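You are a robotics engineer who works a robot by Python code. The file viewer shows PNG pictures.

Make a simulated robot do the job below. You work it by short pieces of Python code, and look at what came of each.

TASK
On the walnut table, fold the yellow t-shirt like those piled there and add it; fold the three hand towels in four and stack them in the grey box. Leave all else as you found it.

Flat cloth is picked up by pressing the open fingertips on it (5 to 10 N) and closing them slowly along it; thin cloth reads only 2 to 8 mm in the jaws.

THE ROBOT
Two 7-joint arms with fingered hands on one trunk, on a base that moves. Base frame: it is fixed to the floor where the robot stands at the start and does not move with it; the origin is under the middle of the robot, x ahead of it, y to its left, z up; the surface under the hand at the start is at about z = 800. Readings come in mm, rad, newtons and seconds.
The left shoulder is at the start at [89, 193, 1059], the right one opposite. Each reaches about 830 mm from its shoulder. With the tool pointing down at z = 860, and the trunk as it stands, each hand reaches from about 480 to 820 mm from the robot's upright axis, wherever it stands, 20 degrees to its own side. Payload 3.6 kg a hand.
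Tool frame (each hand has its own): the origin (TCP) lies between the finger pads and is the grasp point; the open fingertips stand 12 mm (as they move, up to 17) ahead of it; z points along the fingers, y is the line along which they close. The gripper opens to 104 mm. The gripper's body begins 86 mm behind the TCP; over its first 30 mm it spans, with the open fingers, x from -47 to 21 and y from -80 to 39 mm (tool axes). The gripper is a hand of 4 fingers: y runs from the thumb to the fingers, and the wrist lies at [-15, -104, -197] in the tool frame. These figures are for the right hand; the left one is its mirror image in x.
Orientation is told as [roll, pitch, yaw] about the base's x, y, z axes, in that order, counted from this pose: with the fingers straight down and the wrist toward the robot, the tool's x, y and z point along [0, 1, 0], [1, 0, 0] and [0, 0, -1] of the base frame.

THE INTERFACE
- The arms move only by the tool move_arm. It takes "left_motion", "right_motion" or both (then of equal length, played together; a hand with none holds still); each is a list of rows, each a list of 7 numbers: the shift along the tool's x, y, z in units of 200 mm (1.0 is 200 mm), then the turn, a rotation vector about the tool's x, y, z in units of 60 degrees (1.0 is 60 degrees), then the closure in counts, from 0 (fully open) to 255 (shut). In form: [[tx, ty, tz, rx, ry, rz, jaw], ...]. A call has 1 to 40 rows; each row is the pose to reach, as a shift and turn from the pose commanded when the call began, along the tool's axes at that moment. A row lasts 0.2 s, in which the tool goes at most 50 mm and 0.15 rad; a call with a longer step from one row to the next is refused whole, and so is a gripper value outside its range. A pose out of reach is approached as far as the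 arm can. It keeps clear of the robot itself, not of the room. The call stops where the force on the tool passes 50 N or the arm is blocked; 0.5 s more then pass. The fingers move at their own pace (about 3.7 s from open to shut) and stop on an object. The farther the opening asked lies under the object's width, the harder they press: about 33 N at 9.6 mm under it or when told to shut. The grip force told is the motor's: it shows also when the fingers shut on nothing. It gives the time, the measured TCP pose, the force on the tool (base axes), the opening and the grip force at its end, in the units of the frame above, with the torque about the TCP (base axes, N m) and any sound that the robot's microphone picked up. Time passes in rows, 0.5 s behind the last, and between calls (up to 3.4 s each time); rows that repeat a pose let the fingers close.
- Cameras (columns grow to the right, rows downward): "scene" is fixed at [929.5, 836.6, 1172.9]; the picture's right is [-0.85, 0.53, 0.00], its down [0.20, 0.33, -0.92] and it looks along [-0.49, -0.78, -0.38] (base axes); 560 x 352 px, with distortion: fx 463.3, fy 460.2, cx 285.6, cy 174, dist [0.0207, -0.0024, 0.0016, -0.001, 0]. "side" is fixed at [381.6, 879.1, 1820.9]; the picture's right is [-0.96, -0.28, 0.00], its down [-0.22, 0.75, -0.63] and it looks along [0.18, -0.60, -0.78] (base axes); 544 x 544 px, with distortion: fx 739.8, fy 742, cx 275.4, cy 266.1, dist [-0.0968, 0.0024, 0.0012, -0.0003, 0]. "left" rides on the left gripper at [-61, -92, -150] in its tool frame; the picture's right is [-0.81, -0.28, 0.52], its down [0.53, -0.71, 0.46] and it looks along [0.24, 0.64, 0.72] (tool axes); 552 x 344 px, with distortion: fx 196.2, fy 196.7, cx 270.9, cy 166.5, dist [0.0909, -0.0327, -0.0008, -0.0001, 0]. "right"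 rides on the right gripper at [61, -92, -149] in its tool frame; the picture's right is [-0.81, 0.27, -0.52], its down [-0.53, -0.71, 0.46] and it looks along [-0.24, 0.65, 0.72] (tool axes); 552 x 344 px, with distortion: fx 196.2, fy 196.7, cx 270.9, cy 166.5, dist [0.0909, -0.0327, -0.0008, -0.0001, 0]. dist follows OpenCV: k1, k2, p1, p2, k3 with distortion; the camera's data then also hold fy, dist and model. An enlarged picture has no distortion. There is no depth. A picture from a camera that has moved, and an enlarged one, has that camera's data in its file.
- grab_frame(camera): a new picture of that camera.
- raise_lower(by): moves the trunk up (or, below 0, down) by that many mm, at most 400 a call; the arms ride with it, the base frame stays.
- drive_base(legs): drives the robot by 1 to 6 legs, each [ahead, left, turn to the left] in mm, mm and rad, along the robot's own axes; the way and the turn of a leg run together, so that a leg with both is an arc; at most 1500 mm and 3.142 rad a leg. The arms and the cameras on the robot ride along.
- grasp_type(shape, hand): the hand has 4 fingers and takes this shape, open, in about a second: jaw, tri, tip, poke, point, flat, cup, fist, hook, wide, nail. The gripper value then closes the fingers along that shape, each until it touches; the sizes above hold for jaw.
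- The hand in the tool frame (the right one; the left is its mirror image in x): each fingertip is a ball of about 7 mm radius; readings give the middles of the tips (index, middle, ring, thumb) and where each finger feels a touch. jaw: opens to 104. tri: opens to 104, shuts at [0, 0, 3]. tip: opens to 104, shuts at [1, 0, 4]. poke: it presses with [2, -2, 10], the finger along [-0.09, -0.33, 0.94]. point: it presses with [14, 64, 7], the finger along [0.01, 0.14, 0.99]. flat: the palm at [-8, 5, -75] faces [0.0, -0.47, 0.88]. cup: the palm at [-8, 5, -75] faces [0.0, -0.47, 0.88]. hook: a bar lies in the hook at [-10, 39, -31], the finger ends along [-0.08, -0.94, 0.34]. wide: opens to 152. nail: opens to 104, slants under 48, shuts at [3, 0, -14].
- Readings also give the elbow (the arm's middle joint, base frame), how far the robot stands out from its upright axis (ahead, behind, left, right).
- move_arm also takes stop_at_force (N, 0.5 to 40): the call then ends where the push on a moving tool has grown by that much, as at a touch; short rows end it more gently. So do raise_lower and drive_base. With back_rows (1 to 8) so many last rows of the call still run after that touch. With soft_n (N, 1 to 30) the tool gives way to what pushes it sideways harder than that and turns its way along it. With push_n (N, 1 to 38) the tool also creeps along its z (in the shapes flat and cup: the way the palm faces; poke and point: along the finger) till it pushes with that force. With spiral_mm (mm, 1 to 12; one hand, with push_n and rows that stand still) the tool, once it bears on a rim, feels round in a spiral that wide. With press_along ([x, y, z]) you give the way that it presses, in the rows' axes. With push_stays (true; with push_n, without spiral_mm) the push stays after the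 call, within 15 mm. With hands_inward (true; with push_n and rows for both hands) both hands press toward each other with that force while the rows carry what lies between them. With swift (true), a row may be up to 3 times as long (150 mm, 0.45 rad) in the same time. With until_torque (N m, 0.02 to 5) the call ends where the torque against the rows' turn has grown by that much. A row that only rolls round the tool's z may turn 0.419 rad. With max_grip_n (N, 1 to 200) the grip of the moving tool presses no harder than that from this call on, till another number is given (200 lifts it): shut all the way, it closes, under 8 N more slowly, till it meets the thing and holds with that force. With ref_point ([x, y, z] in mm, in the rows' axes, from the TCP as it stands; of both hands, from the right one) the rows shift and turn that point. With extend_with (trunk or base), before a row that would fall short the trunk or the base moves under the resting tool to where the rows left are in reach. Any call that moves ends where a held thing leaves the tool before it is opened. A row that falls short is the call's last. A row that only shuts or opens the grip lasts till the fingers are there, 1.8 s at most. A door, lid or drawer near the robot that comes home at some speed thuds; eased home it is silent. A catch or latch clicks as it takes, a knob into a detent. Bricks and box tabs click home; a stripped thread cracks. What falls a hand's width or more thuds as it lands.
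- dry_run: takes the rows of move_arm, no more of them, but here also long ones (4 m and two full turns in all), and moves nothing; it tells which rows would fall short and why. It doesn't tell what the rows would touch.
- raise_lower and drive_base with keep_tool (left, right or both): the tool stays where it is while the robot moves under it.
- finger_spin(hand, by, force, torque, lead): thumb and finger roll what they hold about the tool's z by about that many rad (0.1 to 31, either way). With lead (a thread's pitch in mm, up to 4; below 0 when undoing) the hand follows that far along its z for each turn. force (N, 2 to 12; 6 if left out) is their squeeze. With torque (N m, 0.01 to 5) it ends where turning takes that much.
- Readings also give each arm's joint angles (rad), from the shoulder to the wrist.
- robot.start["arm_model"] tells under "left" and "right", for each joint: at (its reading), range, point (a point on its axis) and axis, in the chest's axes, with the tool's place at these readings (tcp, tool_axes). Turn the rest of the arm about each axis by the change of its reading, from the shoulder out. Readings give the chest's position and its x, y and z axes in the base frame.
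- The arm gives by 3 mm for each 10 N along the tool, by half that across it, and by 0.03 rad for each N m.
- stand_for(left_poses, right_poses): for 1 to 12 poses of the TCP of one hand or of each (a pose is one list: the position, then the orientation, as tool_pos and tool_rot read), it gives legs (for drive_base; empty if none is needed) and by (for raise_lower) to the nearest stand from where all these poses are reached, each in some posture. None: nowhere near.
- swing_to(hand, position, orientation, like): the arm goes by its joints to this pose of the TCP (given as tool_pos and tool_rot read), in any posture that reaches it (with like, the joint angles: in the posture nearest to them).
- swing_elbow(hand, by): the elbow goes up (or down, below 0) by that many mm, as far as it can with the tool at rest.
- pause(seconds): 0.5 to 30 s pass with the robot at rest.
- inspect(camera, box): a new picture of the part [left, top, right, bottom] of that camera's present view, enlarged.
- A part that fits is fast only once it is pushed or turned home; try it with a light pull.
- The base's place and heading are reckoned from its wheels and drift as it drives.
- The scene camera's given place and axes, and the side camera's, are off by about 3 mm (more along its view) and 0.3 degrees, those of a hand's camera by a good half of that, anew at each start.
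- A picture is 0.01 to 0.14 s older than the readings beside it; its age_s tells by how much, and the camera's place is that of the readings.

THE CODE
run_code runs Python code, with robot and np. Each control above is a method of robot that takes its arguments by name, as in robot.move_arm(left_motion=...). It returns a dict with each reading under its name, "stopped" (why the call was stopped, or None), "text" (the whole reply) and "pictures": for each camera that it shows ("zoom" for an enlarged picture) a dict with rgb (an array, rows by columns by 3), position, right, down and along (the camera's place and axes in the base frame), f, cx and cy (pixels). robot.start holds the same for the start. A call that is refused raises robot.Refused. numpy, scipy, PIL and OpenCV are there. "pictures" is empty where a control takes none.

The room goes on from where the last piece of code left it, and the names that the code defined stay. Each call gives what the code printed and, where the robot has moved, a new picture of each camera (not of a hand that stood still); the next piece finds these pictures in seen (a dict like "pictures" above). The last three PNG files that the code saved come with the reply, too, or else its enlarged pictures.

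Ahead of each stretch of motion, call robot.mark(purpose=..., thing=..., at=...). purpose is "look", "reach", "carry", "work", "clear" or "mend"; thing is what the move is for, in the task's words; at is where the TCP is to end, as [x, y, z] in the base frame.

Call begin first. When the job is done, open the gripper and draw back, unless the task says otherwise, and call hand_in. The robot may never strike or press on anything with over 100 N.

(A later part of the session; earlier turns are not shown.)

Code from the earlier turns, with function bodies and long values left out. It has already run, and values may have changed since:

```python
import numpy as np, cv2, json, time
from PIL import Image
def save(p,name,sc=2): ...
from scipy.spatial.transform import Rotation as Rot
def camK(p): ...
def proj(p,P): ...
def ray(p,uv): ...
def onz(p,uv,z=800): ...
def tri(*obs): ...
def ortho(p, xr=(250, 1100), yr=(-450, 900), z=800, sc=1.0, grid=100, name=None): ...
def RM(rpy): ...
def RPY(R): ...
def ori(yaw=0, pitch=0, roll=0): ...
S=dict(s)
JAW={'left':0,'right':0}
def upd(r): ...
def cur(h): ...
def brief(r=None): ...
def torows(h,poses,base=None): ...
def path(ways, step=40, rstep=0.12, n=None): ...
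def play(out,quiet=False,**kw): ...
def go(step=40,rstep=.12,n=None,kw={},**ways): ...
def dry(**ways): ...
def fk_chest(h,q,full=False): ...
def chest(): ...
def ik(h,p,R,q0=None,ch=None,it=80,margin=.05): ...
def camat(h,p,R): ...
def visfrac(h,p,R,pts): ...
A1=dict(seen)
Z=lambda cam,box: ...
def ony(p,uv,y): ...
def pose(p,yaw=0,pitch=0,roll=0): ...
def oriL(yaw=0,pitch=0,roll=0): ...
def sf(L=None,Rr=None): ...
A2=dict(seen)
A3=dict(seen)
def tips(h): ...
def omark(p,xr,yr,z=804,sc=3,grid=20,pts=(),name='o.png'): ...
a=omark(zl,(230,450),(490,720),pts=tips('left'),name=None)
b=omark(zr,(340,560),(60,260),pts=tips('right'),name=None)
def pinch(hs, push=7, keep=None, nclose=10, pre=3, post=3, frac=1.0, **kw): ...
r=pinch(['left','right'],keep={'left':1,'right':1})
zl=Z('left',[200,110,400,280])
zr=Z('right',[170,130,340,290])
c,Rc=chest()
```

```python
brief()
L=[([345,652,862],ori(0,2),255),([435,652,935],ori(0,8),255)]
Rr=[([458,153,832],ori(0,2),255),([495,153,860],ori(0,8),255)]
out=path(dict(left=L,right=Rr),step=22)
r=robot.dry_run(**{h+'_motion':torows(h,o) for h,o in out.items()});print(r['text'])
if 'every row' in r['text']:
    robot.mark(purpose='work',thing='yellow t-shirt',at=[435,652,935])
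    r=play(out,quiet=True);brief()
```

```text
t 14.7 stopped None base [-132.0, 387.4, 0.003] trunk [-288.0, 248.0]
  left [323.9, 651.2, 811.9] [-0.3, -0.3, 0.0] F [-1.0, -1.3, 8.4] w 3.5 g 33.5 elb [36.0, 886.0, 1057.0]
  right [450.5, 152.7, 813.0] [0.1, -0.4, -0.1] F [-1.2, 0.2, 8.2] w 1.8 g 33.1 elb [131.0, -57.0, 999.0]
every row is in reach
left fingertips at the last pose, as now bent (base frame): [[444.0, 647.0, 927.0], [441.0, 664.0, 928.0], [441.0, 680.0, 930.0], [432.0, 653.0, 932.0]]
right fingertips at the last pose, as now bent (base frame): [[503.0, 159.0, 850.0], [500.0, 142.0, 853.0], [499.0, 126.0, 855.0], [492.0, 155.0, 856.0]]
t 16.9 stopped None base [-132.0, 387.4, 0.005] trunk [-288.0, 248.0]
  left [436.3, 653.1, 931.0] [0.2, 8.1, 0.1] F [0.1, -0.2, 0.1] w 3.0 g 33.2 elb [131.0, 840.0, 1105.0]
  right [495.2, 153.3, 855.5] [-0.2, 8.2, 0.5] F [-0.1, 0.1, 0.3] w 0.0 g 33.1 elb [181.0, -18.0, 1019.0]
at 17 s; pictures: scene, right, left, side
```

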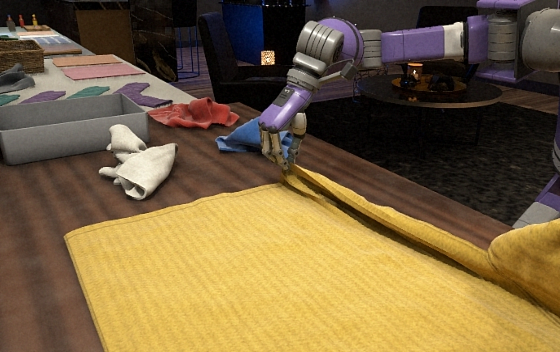

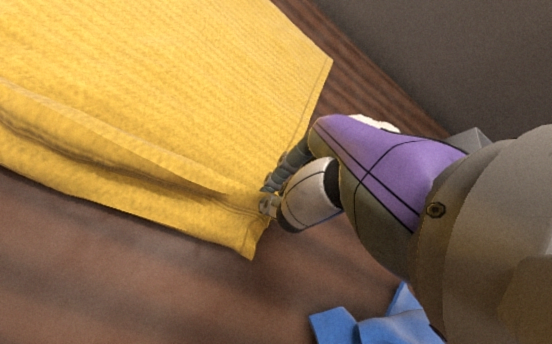

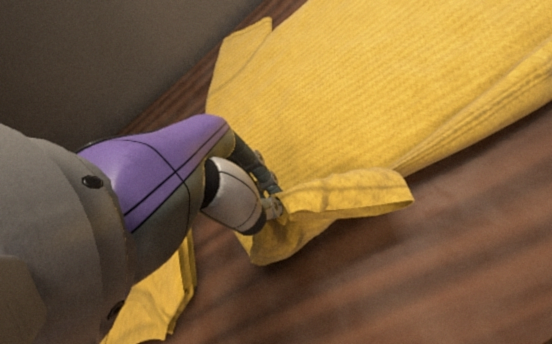

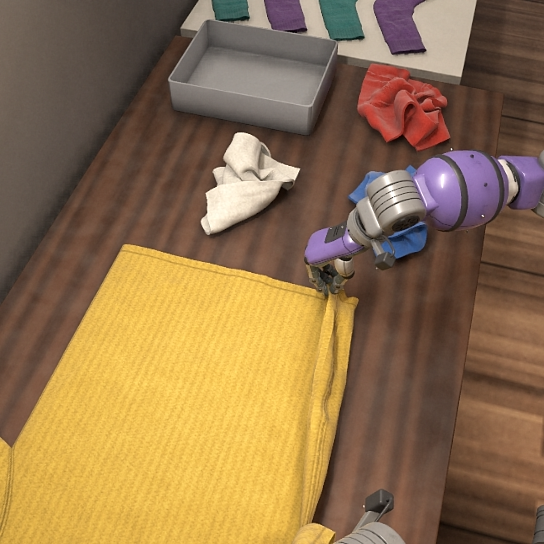

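```python
za=Z('side',[280,240,400,360]);zb=Z('scene',[230,120,380,230]);zc=Z('right',[150,130,340,290]);zd=Z('left',[200,120,440,290])
def mont(ims,name,cols=2,h=None):
    ims=[i['rgb'] if isinstance(i,dict) else i for i in ims]
    W=max(i.shape[1] for i in ims)
    rows=[]
    for k in range(0,len(ims),cols):
        g=ims[k:k+cols];H=max(i.shape[0] for i in g)
        row=np.zeros((H,W*cols,3),np.uint8)
        for j,i in enumerate(g): row[:i.shape[0],j*W:j*W+i.shape[1]]=i
        rows.append(row)
    Image.fromarray(np.vstack(rows)).save(name)
mont([za,zb,zc,zd],'m.png')
```

```text
at 18 s; pictures: m.png
```

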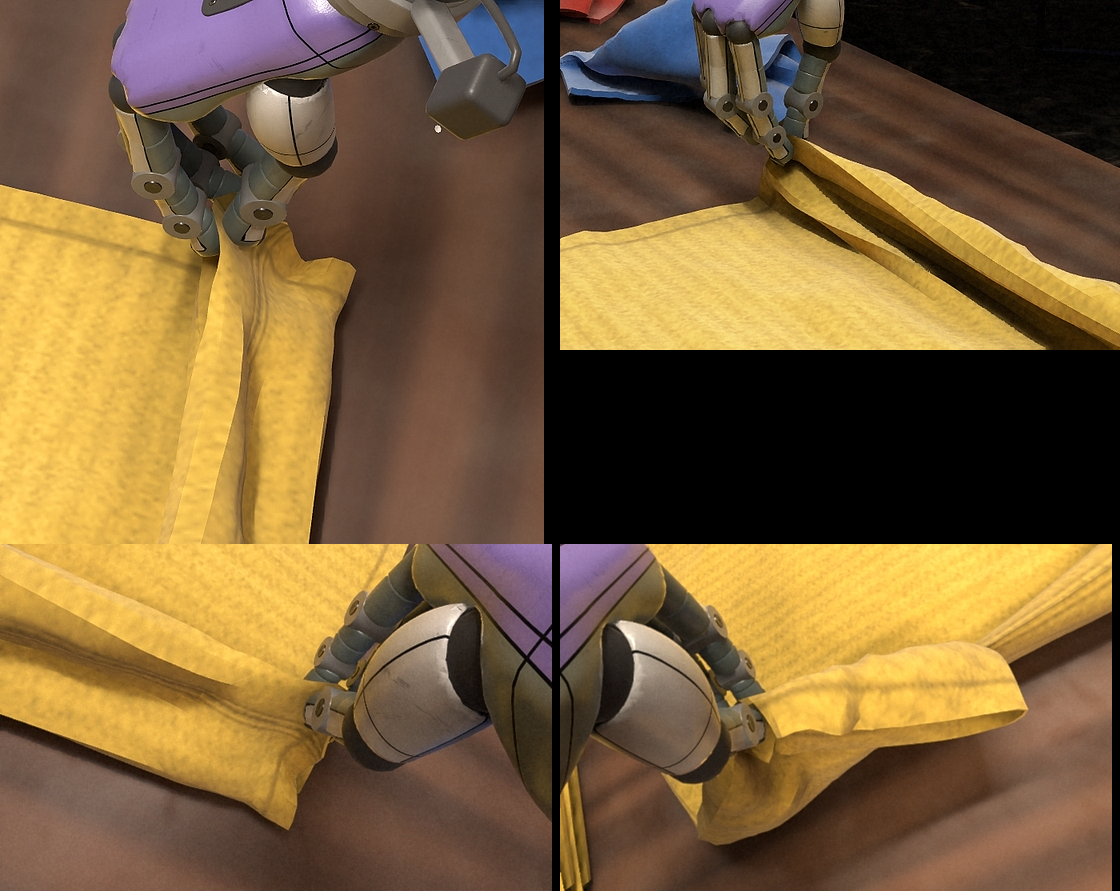

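```python
robot.mark(purpose='work',thing='yellow t-shirt',at=[551,653,931])
r=upd(robot.drive_base(legs=[[115,0,0]]));brief()
```

```text
t 19.1 stopped None base [-17.0, 390.8, 0.008] trunk [-290.0, 246.0]
  left [550.2, 654.2, 930.5] [0.1, 8.3, 0.2] F [0.0, 0.0, -0.3] w 3.0 g 33.1 elb [245.0, 841.0, 1105.0]
  right [609.7, 154.8, 855.2] [-0.2, 8.1, 0.6] F [0.1, 0.0, 0.2] w 0.0 g 32.3 elb [295.0, -18.0, 1019.0]
at 19 s; pictures: scene, right, left, side
```

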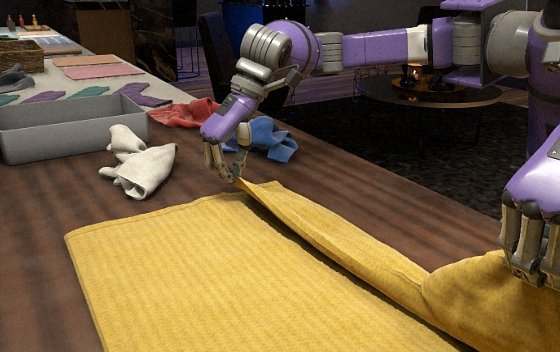

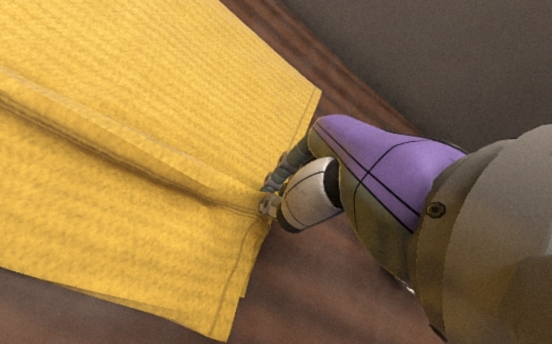

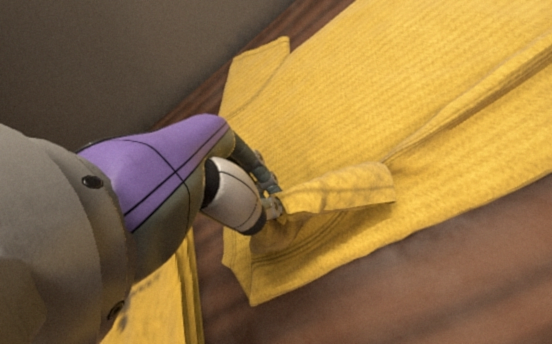

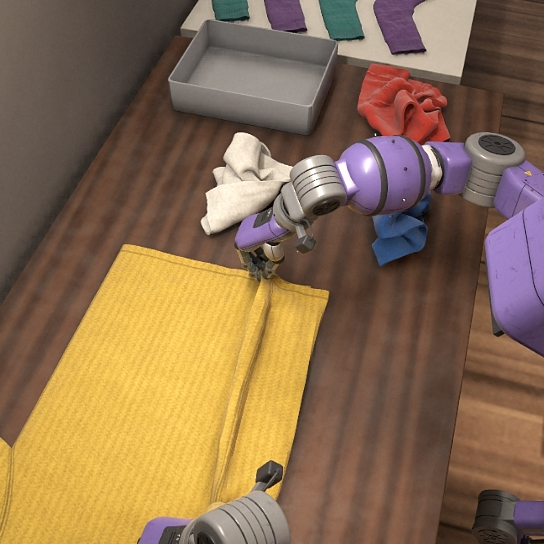

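```python
a=ortho(seen['side'],xr=(350,1050),yr=(50,900),z=810,sc=.8,grid=50)
b=ortho(seen['left'],xr=(350,1050),yr=(50,900),z=810,sc=.8,grid=50)
c=ortho(seen['right'],xr=(350,1050),yr=(50,900),z=810,sc=.8,grid=50)
d=ortho(seen['scene'],xr=(350,1050),yr=(50,900),z=810,sc=.8,grid=50)
mont([a,b,c,d],'m.png')
```

```text
at 19 s; pictures: m.png
```

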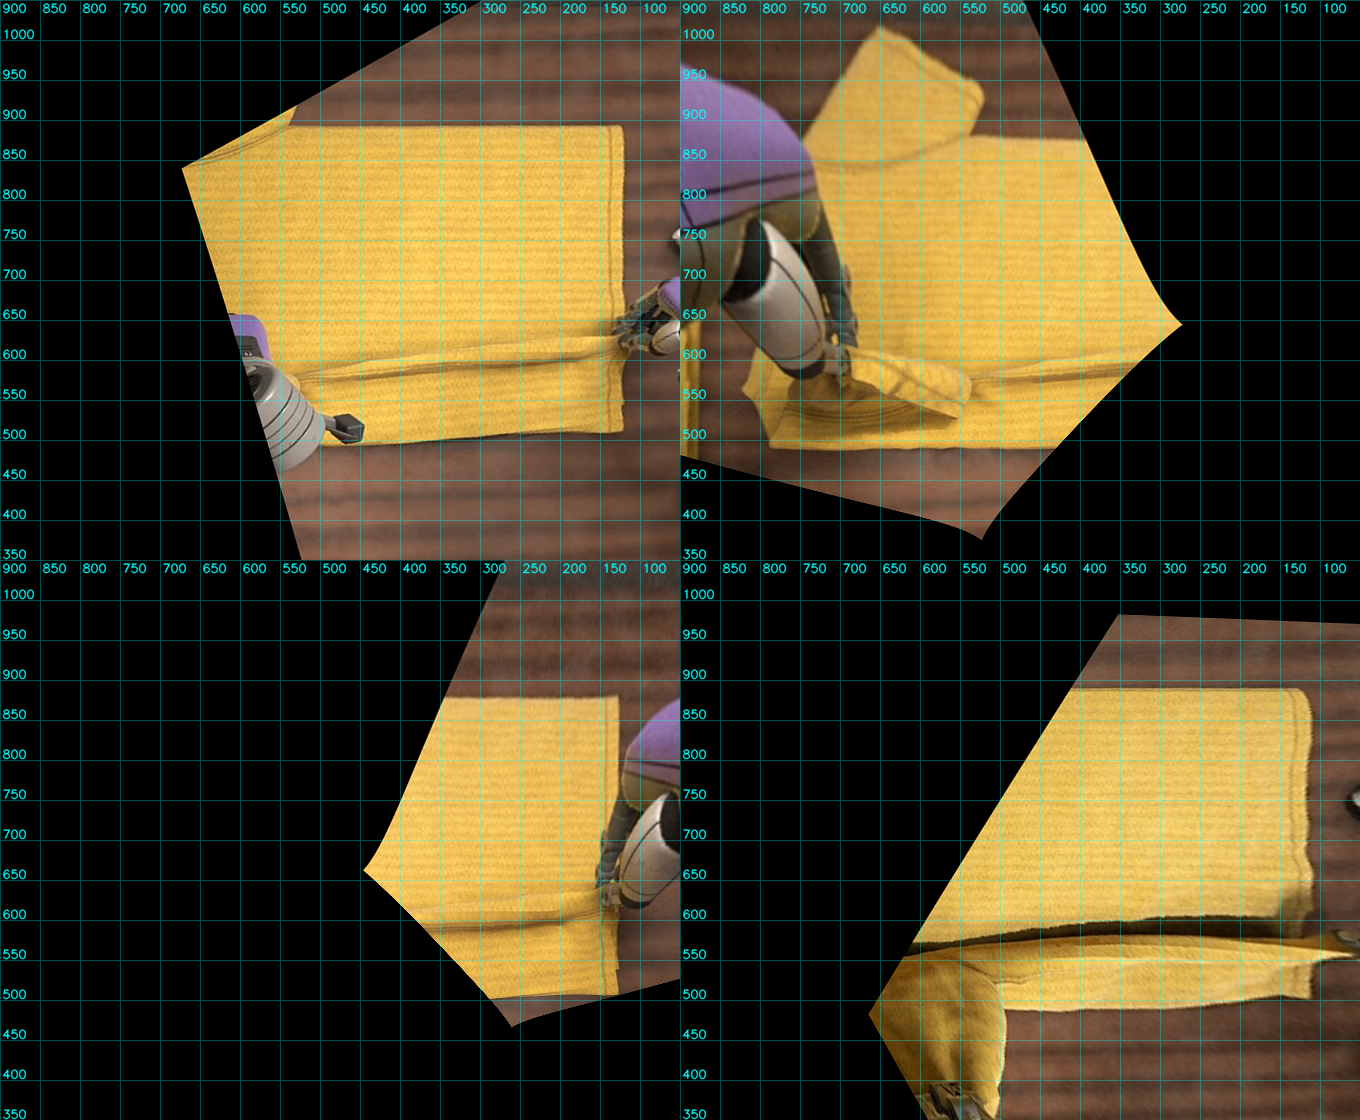

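```python
L=[([635,653,890],ori(0,14),255),([690,652,828],ori(0,20),255)]
Rr=[([620,154,842],ori(0,14),255),([627,153,826],ori(0,20),255)]
out=path(dict(left=L,right=Rr),step=22)
r=robot.dry_run(**{h+'_motion':torows(h,o) for h,o in out.items()});print(r['text'])
if 'every row' in r['text']:
    robot.mark(purpose='work',thing='yellow t-shirt',at=[690,652,828])
    r=play(out,quiet=True);brief()
def G(c): return robot.grab_frame(camera=c)['pictures'][c]
def maps(cams,xr,yr,z=810,sc=.8,grid=50,name='m.png',cols=2):
    mont([ortho(G(c) if isinstance(c,str) else c,xr=xr,yr=yr,z=z,sc=sc,grid=grid) for c in cams],name,cols)
maps(['side','left'],(400,1050),(50,900))
```

```text
every row is in reach
left fingertips at the last pose, as now bent (base frame): [[698.0, 646.0, 821.0], [695.0, 663.0, 824.0], [693.0, 679.0, 827.0], [687.0, 651.0, 829.0]]
right fingertips at the last pose, as now bent (base frame): [[634.0, 159.0, 818.0], [629.0, 142.0, 823.0], [628.0, 126.0, 826.0], [625.0, 155.0, 827.0]]
t 22.3 stopped None base [-16.6, 390.8, 0.008] trunk [-290.0, 246.0]
  left [690.0, 651.8, 828.2] [-0.2, 19.9, -0.2] F [-0.2, 0.2, 0.1] w 2.8 g 33.0 elb [370.0, 678.0, 1058.0]
  right [626.6, 152.9, 826.5] [-0.2, 19.8, 0.1] F [-0.1, 0.0, 0.1] w 0.0 g 32.9 elb [330.0, 25.0, 1017.0]
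at 22 s; pictures: scene, right, left, side, m.png
```

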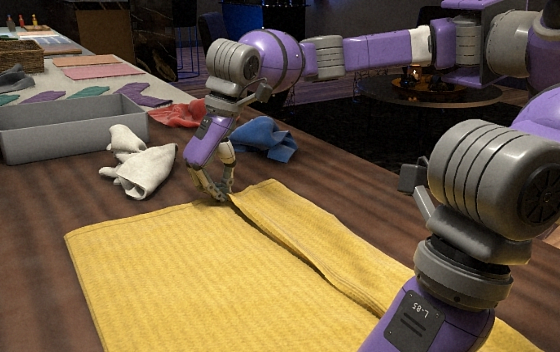

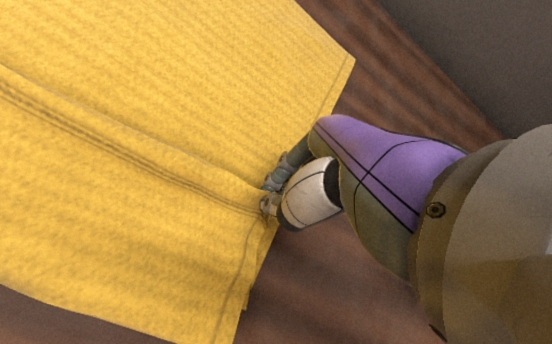

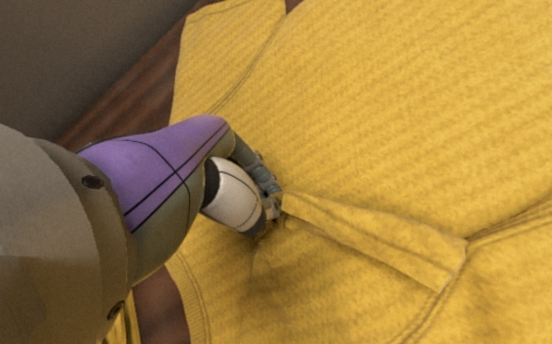

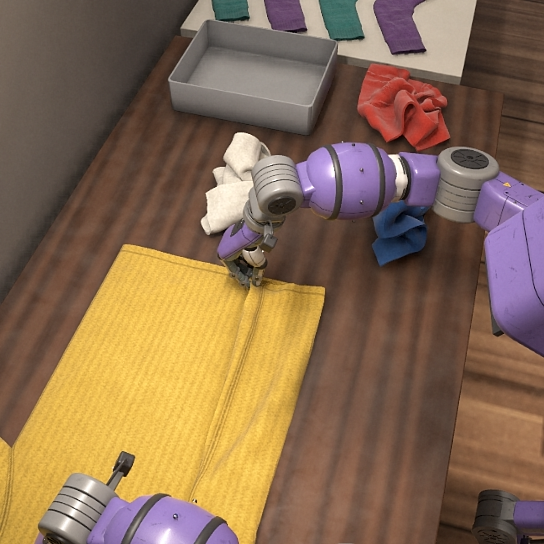

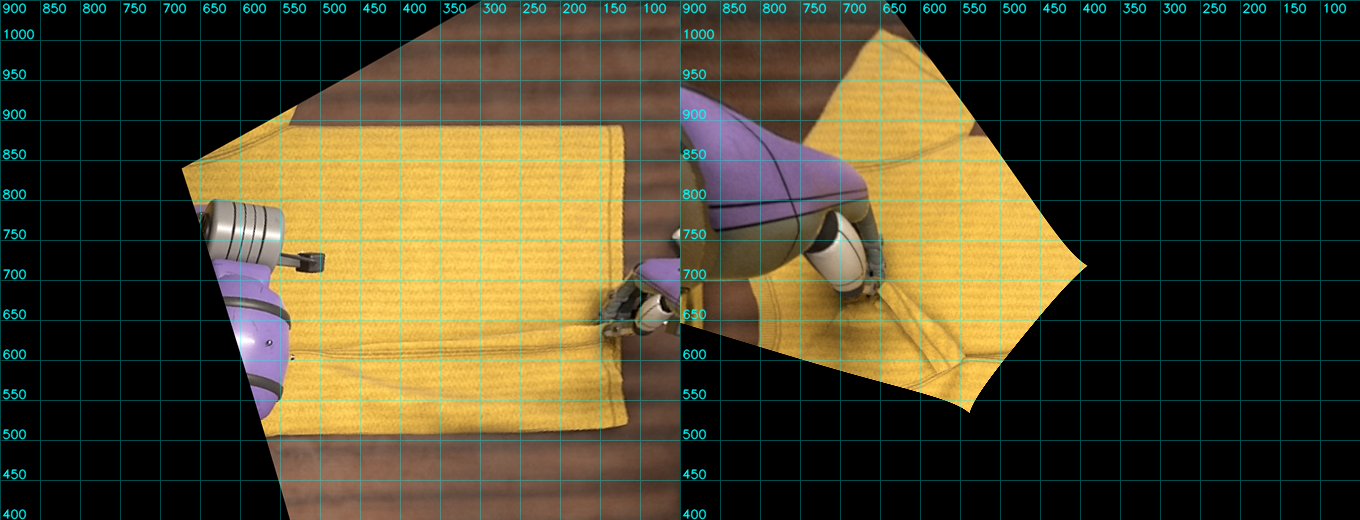

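```python
robot.mark(purpose='clear',thing='yellow t-shirt',at=[700,652,838])
L=[([692,652,831],ori(0,18),190),([698,652,838],ori(0,12),130)]
Rr=[([628,153,830],ori(0,18),190),([632,153,840],ori(0,12),130)]
r=go(left=L,right=Rr,n=8,kw=dict(quiet=True));brief()
zl=Z('left',[200,110,500,330]);zr=Z('right',[120,130,340,330]);mont([zl,zr],'m.png')
```

```text
t 24.5 stopped None base [-16.5, 390.8, 0.008] trunk [-290.0, 246.0]
  left [698.2, 652.1, 838.1] [0.2, 12.4, 0.0] F [-0.3, -0.2, -0.1] w 47.8 g 0.1 elb [354.0, 719.0, 1063.0]
  right [631.8, 152.8, 839.6] [0.2, 12.3, -0.2] F [0.1, -0.4, 0.0] w 47.6 g 0.1 elb [316.0, 6.0, 1017.0]
at 25 s; pictures: scene, right, left, side, m.png
```

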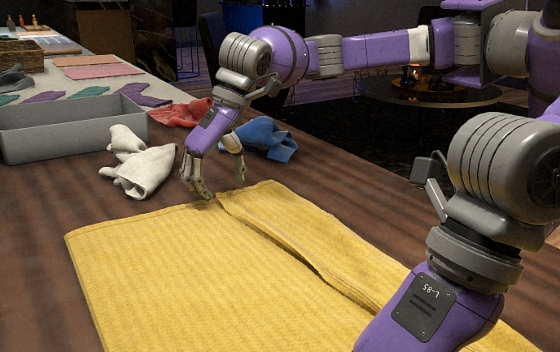

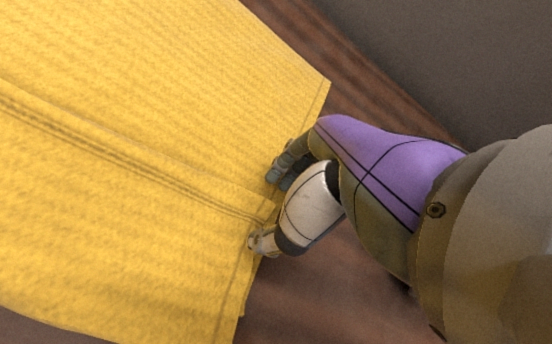

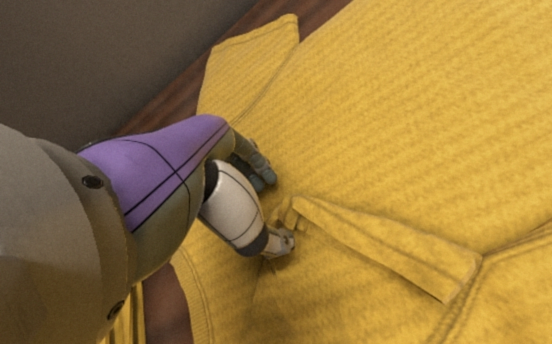

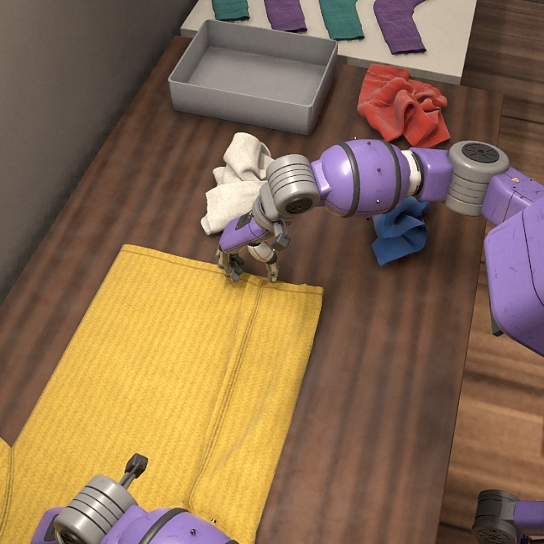

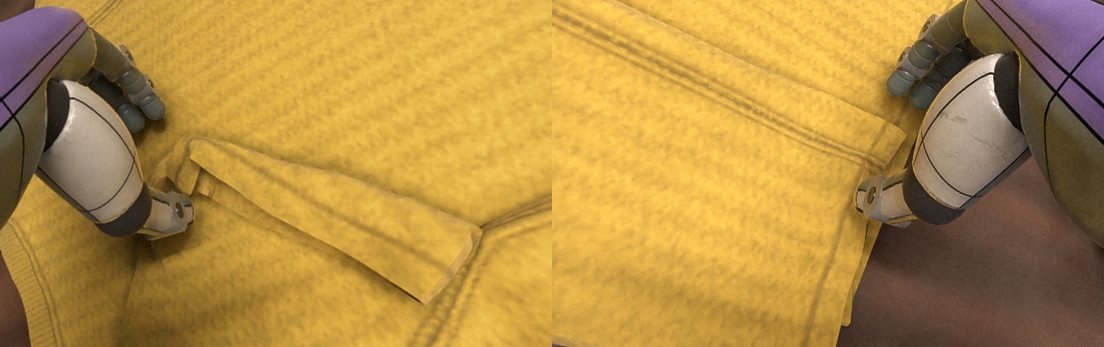

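```python
zl=Z('left',[220,130,500,330])
im=omark(zl,(560,760),(510,730),z=813,sc=4,pts=tips('left'),name='o.png')
print(tips('left'))
zs=Z('left',[240,175,340,265])
```

```text
[[728.73468    646.31524636 827.48586118]
 [729.04193986 662.91511356 827.48642075]
 [730.49089108 680.5009728  830.82379925]
 [665.60706864 651.71400316 841.66676769]]
at 25 s; pictures: o.png
```

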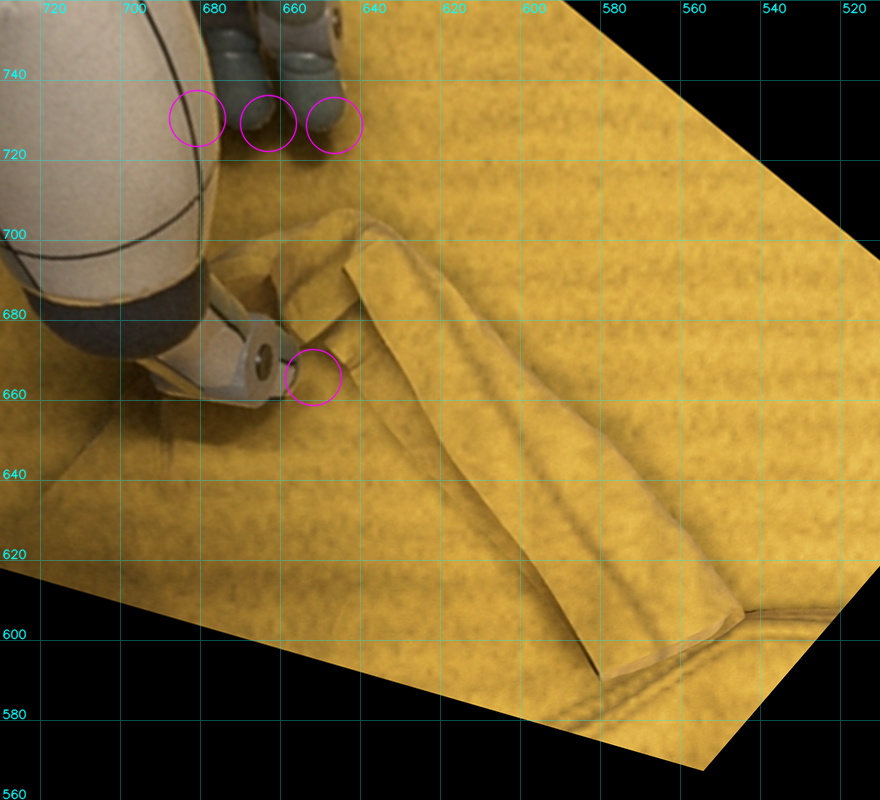

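```python
save(zs,'a.png',1.8)
```

```text
at 25 s; pictures: a.png
```

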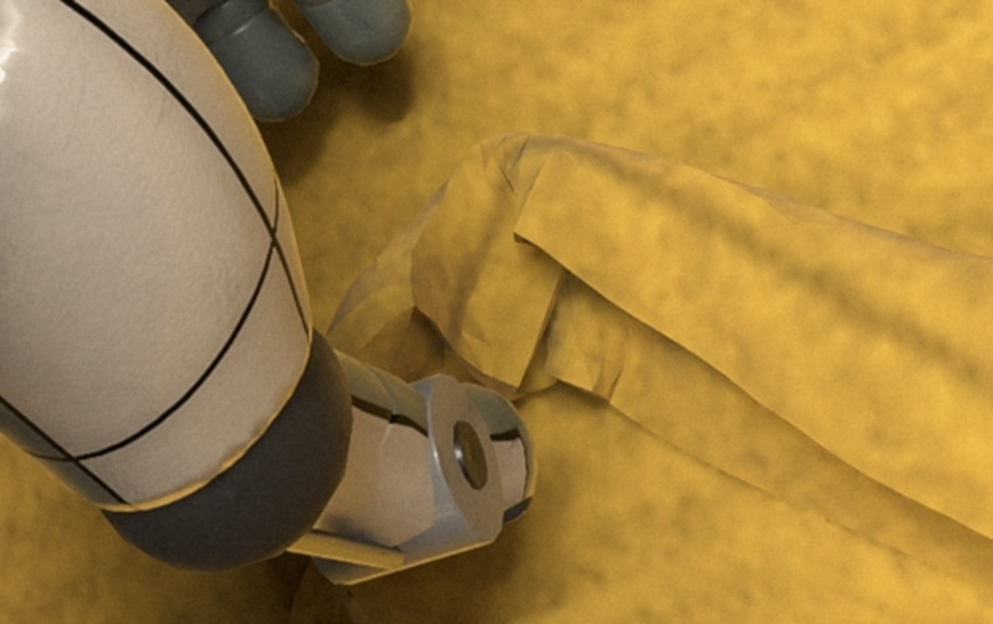

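```python
for x in(760,790,820,850,880):
    r=robot.dry_run(left_motion=torows('left',[([x,600,812],ori(0),150)]));print(x,r['text'].split('\n')[0])
c,Rc=chest();print(c,Rc[:,2])
def chat(bx,by,hd=0):
    c,Rc=chest();b=np.array(S['robot x, y, heading'])
    Rz=Rot.from_euler('z',np.radians(hd)-b[2]).as_matrix()
    return (Rz@(c-[b[0],b[1],0])+[bx,by,0],Rz@Rc)
def oriW(yaw,lx=0,ly=0):
    # yaw, then lean the tips toward +x by lx and toward +y by ly (deg, base axes)
    return Rot.from_rotvec(np.radians([ly,-lx,0])).as_matrix()@ori(yaw)
for yaw,lx in[(0,0),(-30,0),(-58,0),(-90,30),(-90,45),(-58,30)]:
  for hd in(0,-15):
    for bx in range(60,260,10):
        ch=chat(bx,440,hd)
        R=oriW(yaw,lx) if yaw!=-58 else Rot.from_euler('z',32,degrees=True).as_matrix()@oriW(-90,lx)
        if yaw==-58: R=Rot.from_euler('z',-32,degrees=True).as_matrix()@oriW(-90,lx)
        q,e,er,pts=ik('left',[990,645,812],R,ch=ch)
        if e<1: print(yaw,lx,hd,bx,np.round(q,2));break
```

```text
760 every row is in reach
790 left hand would fall short: row 1 (row 1: the arm is stretched; short by 31.0 mm and 0.052 rad; the last pose is in reach with the trunk moved by -100.0 mm; with extend_with the robot looks for a place from which the rows are in reach)
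820 left hand would fall short: row 1 (row 1: the arm is stretched; short by 76.0 mm and 0.122 rad; no clear posture reaches the last pose from here; it does with the base 100.0 mm ahead and 0.0 to the left; with extend_with the robot looks for a place from which the rows are in reach)
850 left hand would fall short: row 1 (row 1: the arm is stretched; short by 113.0 mm and 0.14 rad; no clear posture reaches the last pose from here; it does with the base 100.0 mm ahead and 0.0 to the left and the trunk moved by -150.0; with extend_with the robot looks for a place from which the rows are in reach)
880 left hand would fall short: row 1 (row 1: the arm is stretched; short by 144.0 mm and 0.157 rad; no clear posture reaches the last pose from here; it does with the base 200.0 mm ahead and 0.0 to the left; with extend_with the robot looks for a place from which the rows are in reach)
[  55.7  391.7 1072.8] [0.5697 0.004  0.8218]
0 0 0 200 [ 2.1   0.24 -1.6   0.41  1.45 -0.84  0.23]
0 0 -15 160 [ 2.09  0.61 -1.61  0.53  1.46 -0.84  0.24]
-30 0 0 230 [ 2.05  0.37 -1.43  0.51  1.72 -0.93 -0.5 ]
-30 0 -15 180 [ 2.05  0.56 -1.38  0.26  1.82 -0.97 -0.7 ]
-90 30 0 230 [ 2.    0.36 -1.23  0.37  2.   -1.12 -1.96]
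-90 30 -15 190 [ 1.97  0.68 -1.23  0.38  2.07 -1.14 -2.  ]
-90 45 0 190 [ 1.94  0.34 -1.14  0.32  2.06 -0.93 -2.24]
-90 45 -15 150 [ 1.91  0.65 -1.13  0.33  2.15 -0.96 -2.28]
at 25 s; pictures: scene, side
```

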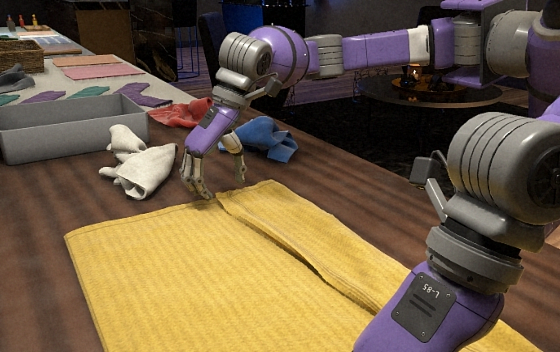

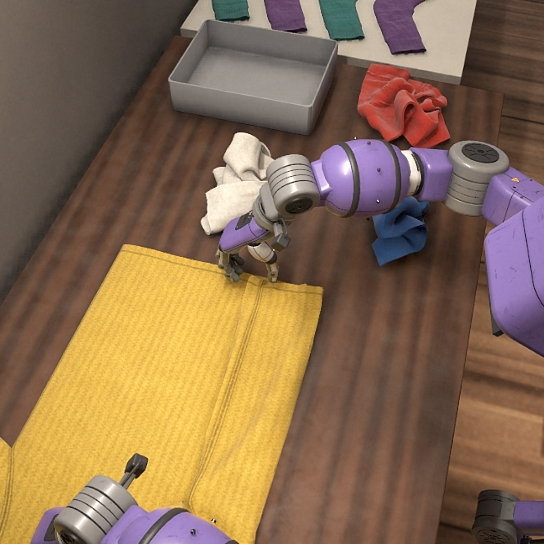

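```python
def enh(p,box,sc=3,g=3.0):
    im=p['rgb'][box[1]:box[3],box[0]:box[2]].astype(np.float32)
    im=cv2.GaussianBlur(im,(0,0),.7)
    im=cv2.resize(im,None,fx=sc,fy=sc,interpolation=cv2.INTER_CUBIC)
    return np.clip(im*g,0,255).astype(np.uint8)
mont([enh(A1['left'],(180,0,400,110)),enh(A2['left'],(180,0,400,110)),enh(A3['left'],(100,0,320,110)),enh(A2['side'],(0,0,220,220),g=1.5)],'m.png')
```

```text
at 25 s; pictures: m.png
```

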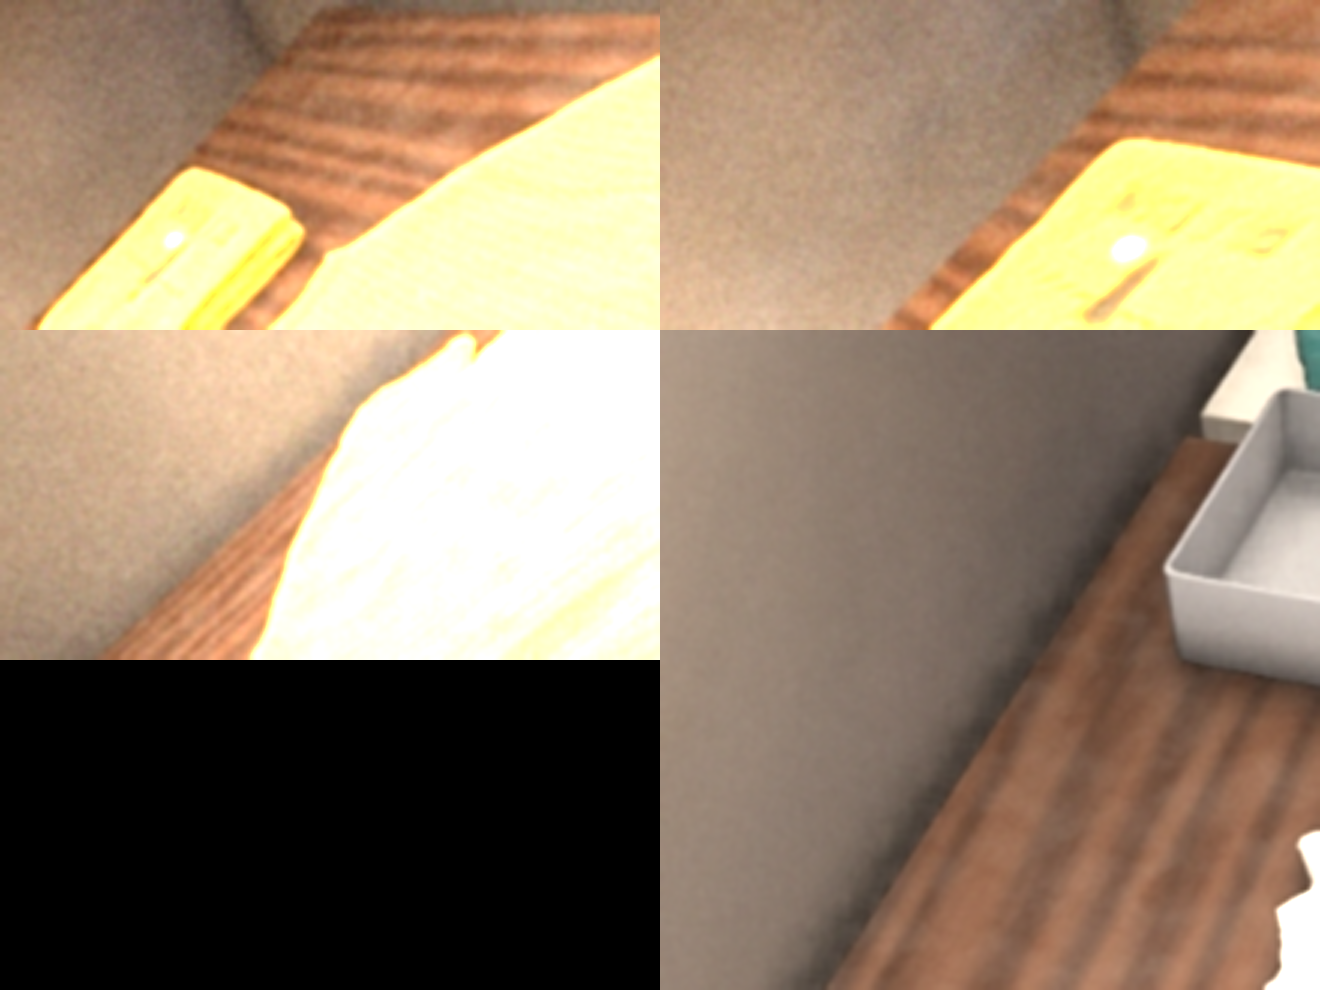

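```python
C1,v1=ray(A1['left'],(180+262/3,35/3));C2,v2=ray(A2['left'],(180+(1122-660)/3,35/3))
t=np.linalg.solve(np.array([v1[:2],-v2[:2]]).T,(C2-C1)[:2]);print(C1+v1*t[0])
print(onz(A2['side'],(176,37),800),onz(A2['side'],(57,219),800))
for bx,by,hd in[(160,440,-15),(150,440,-20),(170,420,-12),(150,400,-20)]:
    ch=chat(bx,by,hd);o=[]
    for h,p,pit in[('left',[990,648,812],0),('left',[975,648,860],-10),('left',[850,648,940],-10),('right',[868,150,812],0),('right',[790,150,860],-10)]:
        q,e,er,pts=ik(h,p,ori(0,pit),ch=ch);o.append((round(e),np.round(pts[3]).tolist()))
    print(bx,by,hd,o)
    ch=chat(bx-120,by,hd);o=[]
    for h,p,pit in[('left',[730,648,940],-10),('left',[595,648,835],-20),('right',[670,150,860],-10),('right',[655,150,828],-20)]:
        q,e,er,pts=ik(h,p,ori(0,pit),ch=ch);o.append((round(e),np.round(pts[3]).tolist()))
    print('    ',o)
```

```text
[1088.20681891 1641.0246353   715.20279989]
[1046.58199677 -522.00448328  800.        ] [1044.48565647   95.28653901  800.        ]
160 440 -15 [(0, [598.0, 683.0, 1037.0]), (0, [567.0, 761.0, 1062.0]), (0, [491.0, 847.0, 1088.0]), (0, [476.0, 102.0, 1007.0]), (0, [399.0, 1.0, 999.0])]
     [(0, [371.0, 847.0, 1088.0]), (0, [277.0, 900.0, 1053.0]), (0, [279.0, 1.0, 999.0]), (0, [243.0, -16.0, 967.0])]
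150 440 -20 [(0, [598.0, 684.0, 1038.0]), (0, [565.0, 757.0, 1062.0]), (0, [487.0, 841.0, 1081.0]), (8, [465.0, 134.0, 1041.0]), (0, [391.0, 18.0, 1000.0])]
     [(0, [367.0, 841.0, 1081.0]), (0, [266.0, 892.0, 1054.0]), (0, [271.0, 18.0, 1000.0]), (0, [235.0, -2.0, 964.0])]
170 420 -12 [(0, [597.0, 676.0, 1037.0]), (0, [564.0, 754.0, 1061.0]), (0, [485.0, 839.0, 1089.0]), (0, [484.0, 62.0, 1000.0]), (0, [413.0, -23.0, 999.0])]
     [(0, [365.0, 839.0, 1089.0]), (0, [264.0, 891.0, 1053.0]), (0, [293.0, -23.0, 999.0]), (0, [258.0, -39.0, 969.0])]
150 400 -20 [(0, [597.0, 645.0, 1036.0]), (0, [557.0, 729.0, 1059.0]), (0, [469.0, 814.0, 1076.0]), (2, [473.0, 125.0, 1039.0]), (0, [403.0, -8.0, 1000.0])]
     [(0, [349.0, 814.0, 1076.0]), (0, [229.0, 860.0, 1055.0]), (0, [283.0, -8.0, 1000.0]), (0, [250.0, -28.0, 962.0])]
at 25 s; pictures: none, as the robot has not moved
```

```python
def Rz(a): return Rot.from_euler('z',a).as_matrix()
def leg_to(bx,by,hd):
    b=np.array(S['robot x, y, heading']);th=np.radians(hd)-b[2]
    d=(Rz(-b[2])@[bx-b[0],by-b[1],0])[:2]
    V=np.eye(2) if abs(th)<1e-4 else np.array([[np.sin(th),-(1-np.cos(th))],[1-np.cos(th),np.sin(th)]])/th
    a=np.linalg.solve(V,d);return [float(a[0]),float(a[1]),float(th)]
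def pre(p,R,bx,by,hd):
    # the pose now that becomes (p,R) after the drive
    b=np.array(S['robot x, y, heading']);M=Rz(b[2]-np.radians(hd))
    return M@(np.array(p,float)-[bx,by,0])+[b[0],b[1],0],M@R
def drive_to(bx,by,hd,**kw):
    r=upd(robot.drive_base(legs=[leg_to(bx,by,hd)],**kw))
    ex=[l for l in r['text'].split('\n') if not any(l.startswith(k) for k in('time','left','right','trunk travel','robot x','stands out','chest'))]
    if ex: print('>>',ex)
    return r
def safe(step=40,rstep=.12,n=None,kw={},**ways):
    out=path(ways,step,rstep,n)
    N=len(next(iter(out.values())));k=int(np.ceil(N/40))
    r=robot.dry_run(**{h+'_motion':torows(h,o[::-1][::k][::-1]) for h,o in out.items()})
    if 'every row is in reach' not in r['text']:
        raise RuntimeError(r['text'])
    return play(out,**{'quiet':True,**kw})
B=(160,430,-15)
pl,Rl=pre([960,648,875],ori(0),*B);pr,Rr_=pre([865,150,875],ori(0),*B)
robot.mark(purpose='reach',thing='yellow t-shirt',at=[960,648,875])
safe(left=[([700,665,872],ori(2,8),140),(pl,Rl,150)],right=[([642,165,872],ori(2,8),140),(pr,Rr_,150)])
drive_to(*B);brief()
```

```text
t 28.0 stopped None base [154.0, 429.5, -0.255] trunk [-290.0, 246.0]
  left [955.2, 656.0, 874.6] [0.0, -0.1, 0.5] F [-0.2, 0.0, 0.0] w 43.0 g 0.0 elb [569.0, 741.0, 1071.0]
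  right [865.7, 156.8, 875.2] [0.0, 0.0, 0.5] F [0.0, -0.1, 0.0] w 42.6 g 0.0 elb [478.0, 91.0, 1037.0]
at 28 s; pictures: scene, right, left, side
```

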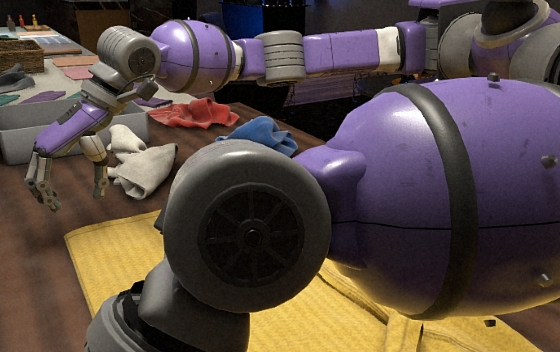

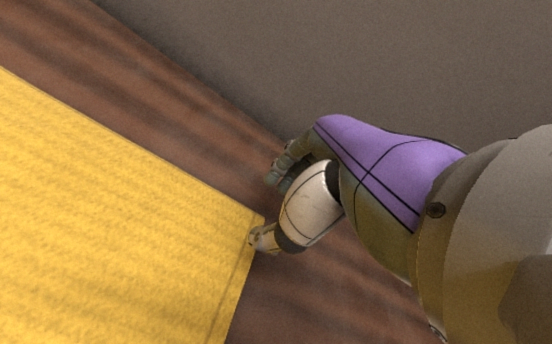

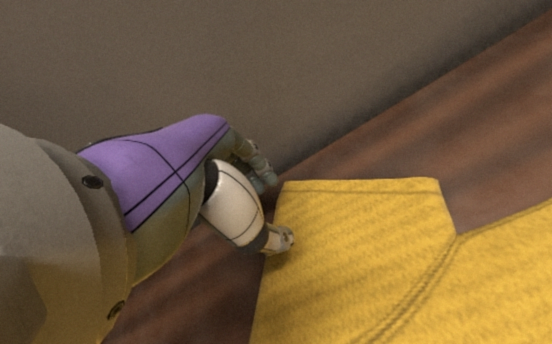

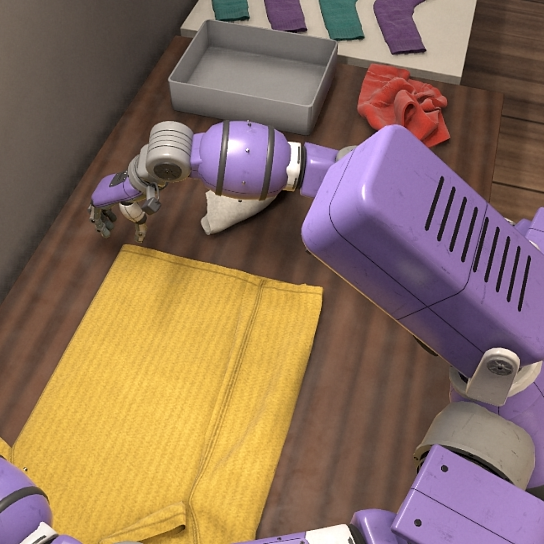

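```python
A4=dict(seen)
zl=Z('left',[230,140,480,320]);zr=Z('right',[170,150,340,300])
a=omark(zl,(860,1060),(500,730),pts=tips('left'),name=None);b=omark(zr,(770,970),(60,260),pts=tips('right'),name=None)
Image.fromarray(np.hstack([a,b])).save('o.png')
ortho(A4['side'],xr=(450,950),yr=(80,700),z=806,sc=1.5,grid=50,name='o2.png');
```

```text
at 28 s; pictures: o.png, o2.png
```

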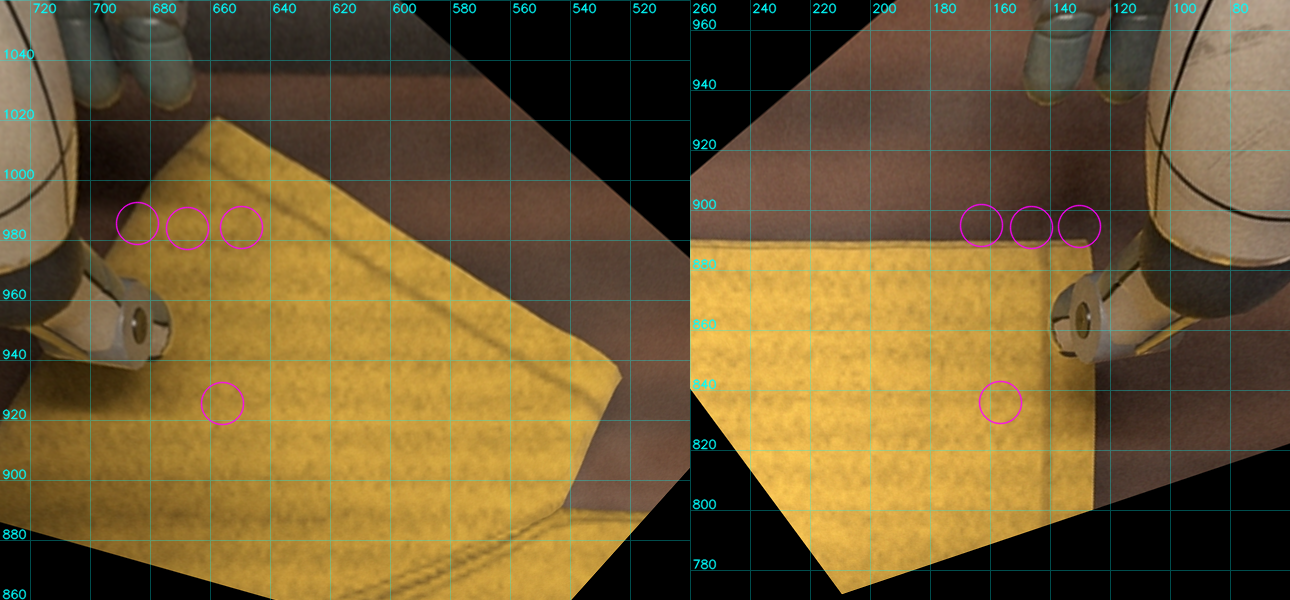

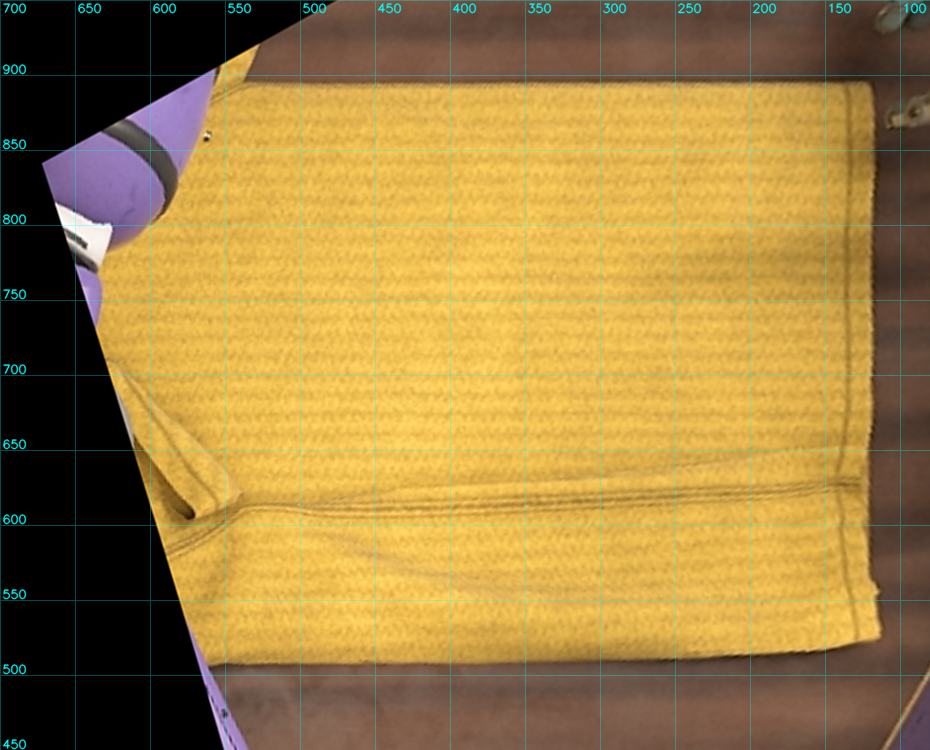

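```python
robot.mark(purpose='reach',thing='yellow t-shirt',at=[988,650,816])
safe(left=[([982,651,845],ori(0),165),([988,650,818],ori(0),165)],right=[([872,153,845],ori(0),165),([872,152,818],ori(0),165)],step=25);brief();print(tips('left'),tips('right'))
robot.mark(purpose='work',thing='yellow t-shirt',at=[972,650,812])
r=pinch(['left','right'],keep={'left':-1,'right':-1},quiet=True)
zl=Z('left',[200,110,480,300]);zr=Z('right',[150,130,340,290]);mont([zl,zr],'m.png')
```

```text
t 29.1 stopped None base [154.5, 429.6, -0.255] trunk [-290.0, 246.0]
  left [988.0, 650.2, 818.2] [-0.2, -0.1, 0.0] F [-0.3, -0.2, 0.1] w 35.4 g 0.0 elb [595.0, 674.0, 1038.0]
  right [871.8, 152.3, 818.2] [0.0, -0.1, -0.1] F [0.1, -0.1, 0.3] w 34.7 g 0.0 elb [480.0, 101.0, 1011.0]
[[1013.70831256  644.18742702  814.0694272 ]
 [1013.40821636  661.38764962  814.11722673]
 [1014.6007142   678.09897445  817.86950221]
 [ 963.50405138  650.59399821  816.14981304]] [[898.11989477 158.44737254 814.45260756]
 [897.08689879 141.54940473 814.05060837]
 [897.14669844 125.74925354 818.35079977]
 [846.40690158 152.95078746 815.34920563]]
t 32.8 stopped None base [159.5, 430.0, -0.252] trunk [-290.0, 246.0]
  left [973.8, 649.1, 810.4] [-0.3, -0.7, 0.0] F [1.9, -0.1, 7.5] w 2.5 g 33.3 elb [583.0, 709.0, 1036.0]
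  right [857.8, 153.2, 811.9] [0.3, -0.7, 0.0] F [1.4, 1.6, 8.0] w 4.4 g 32.8 elb [468.0, 80.1, 1003.0]
at 33 s; pictures: scene, right, left, side, m.png
```

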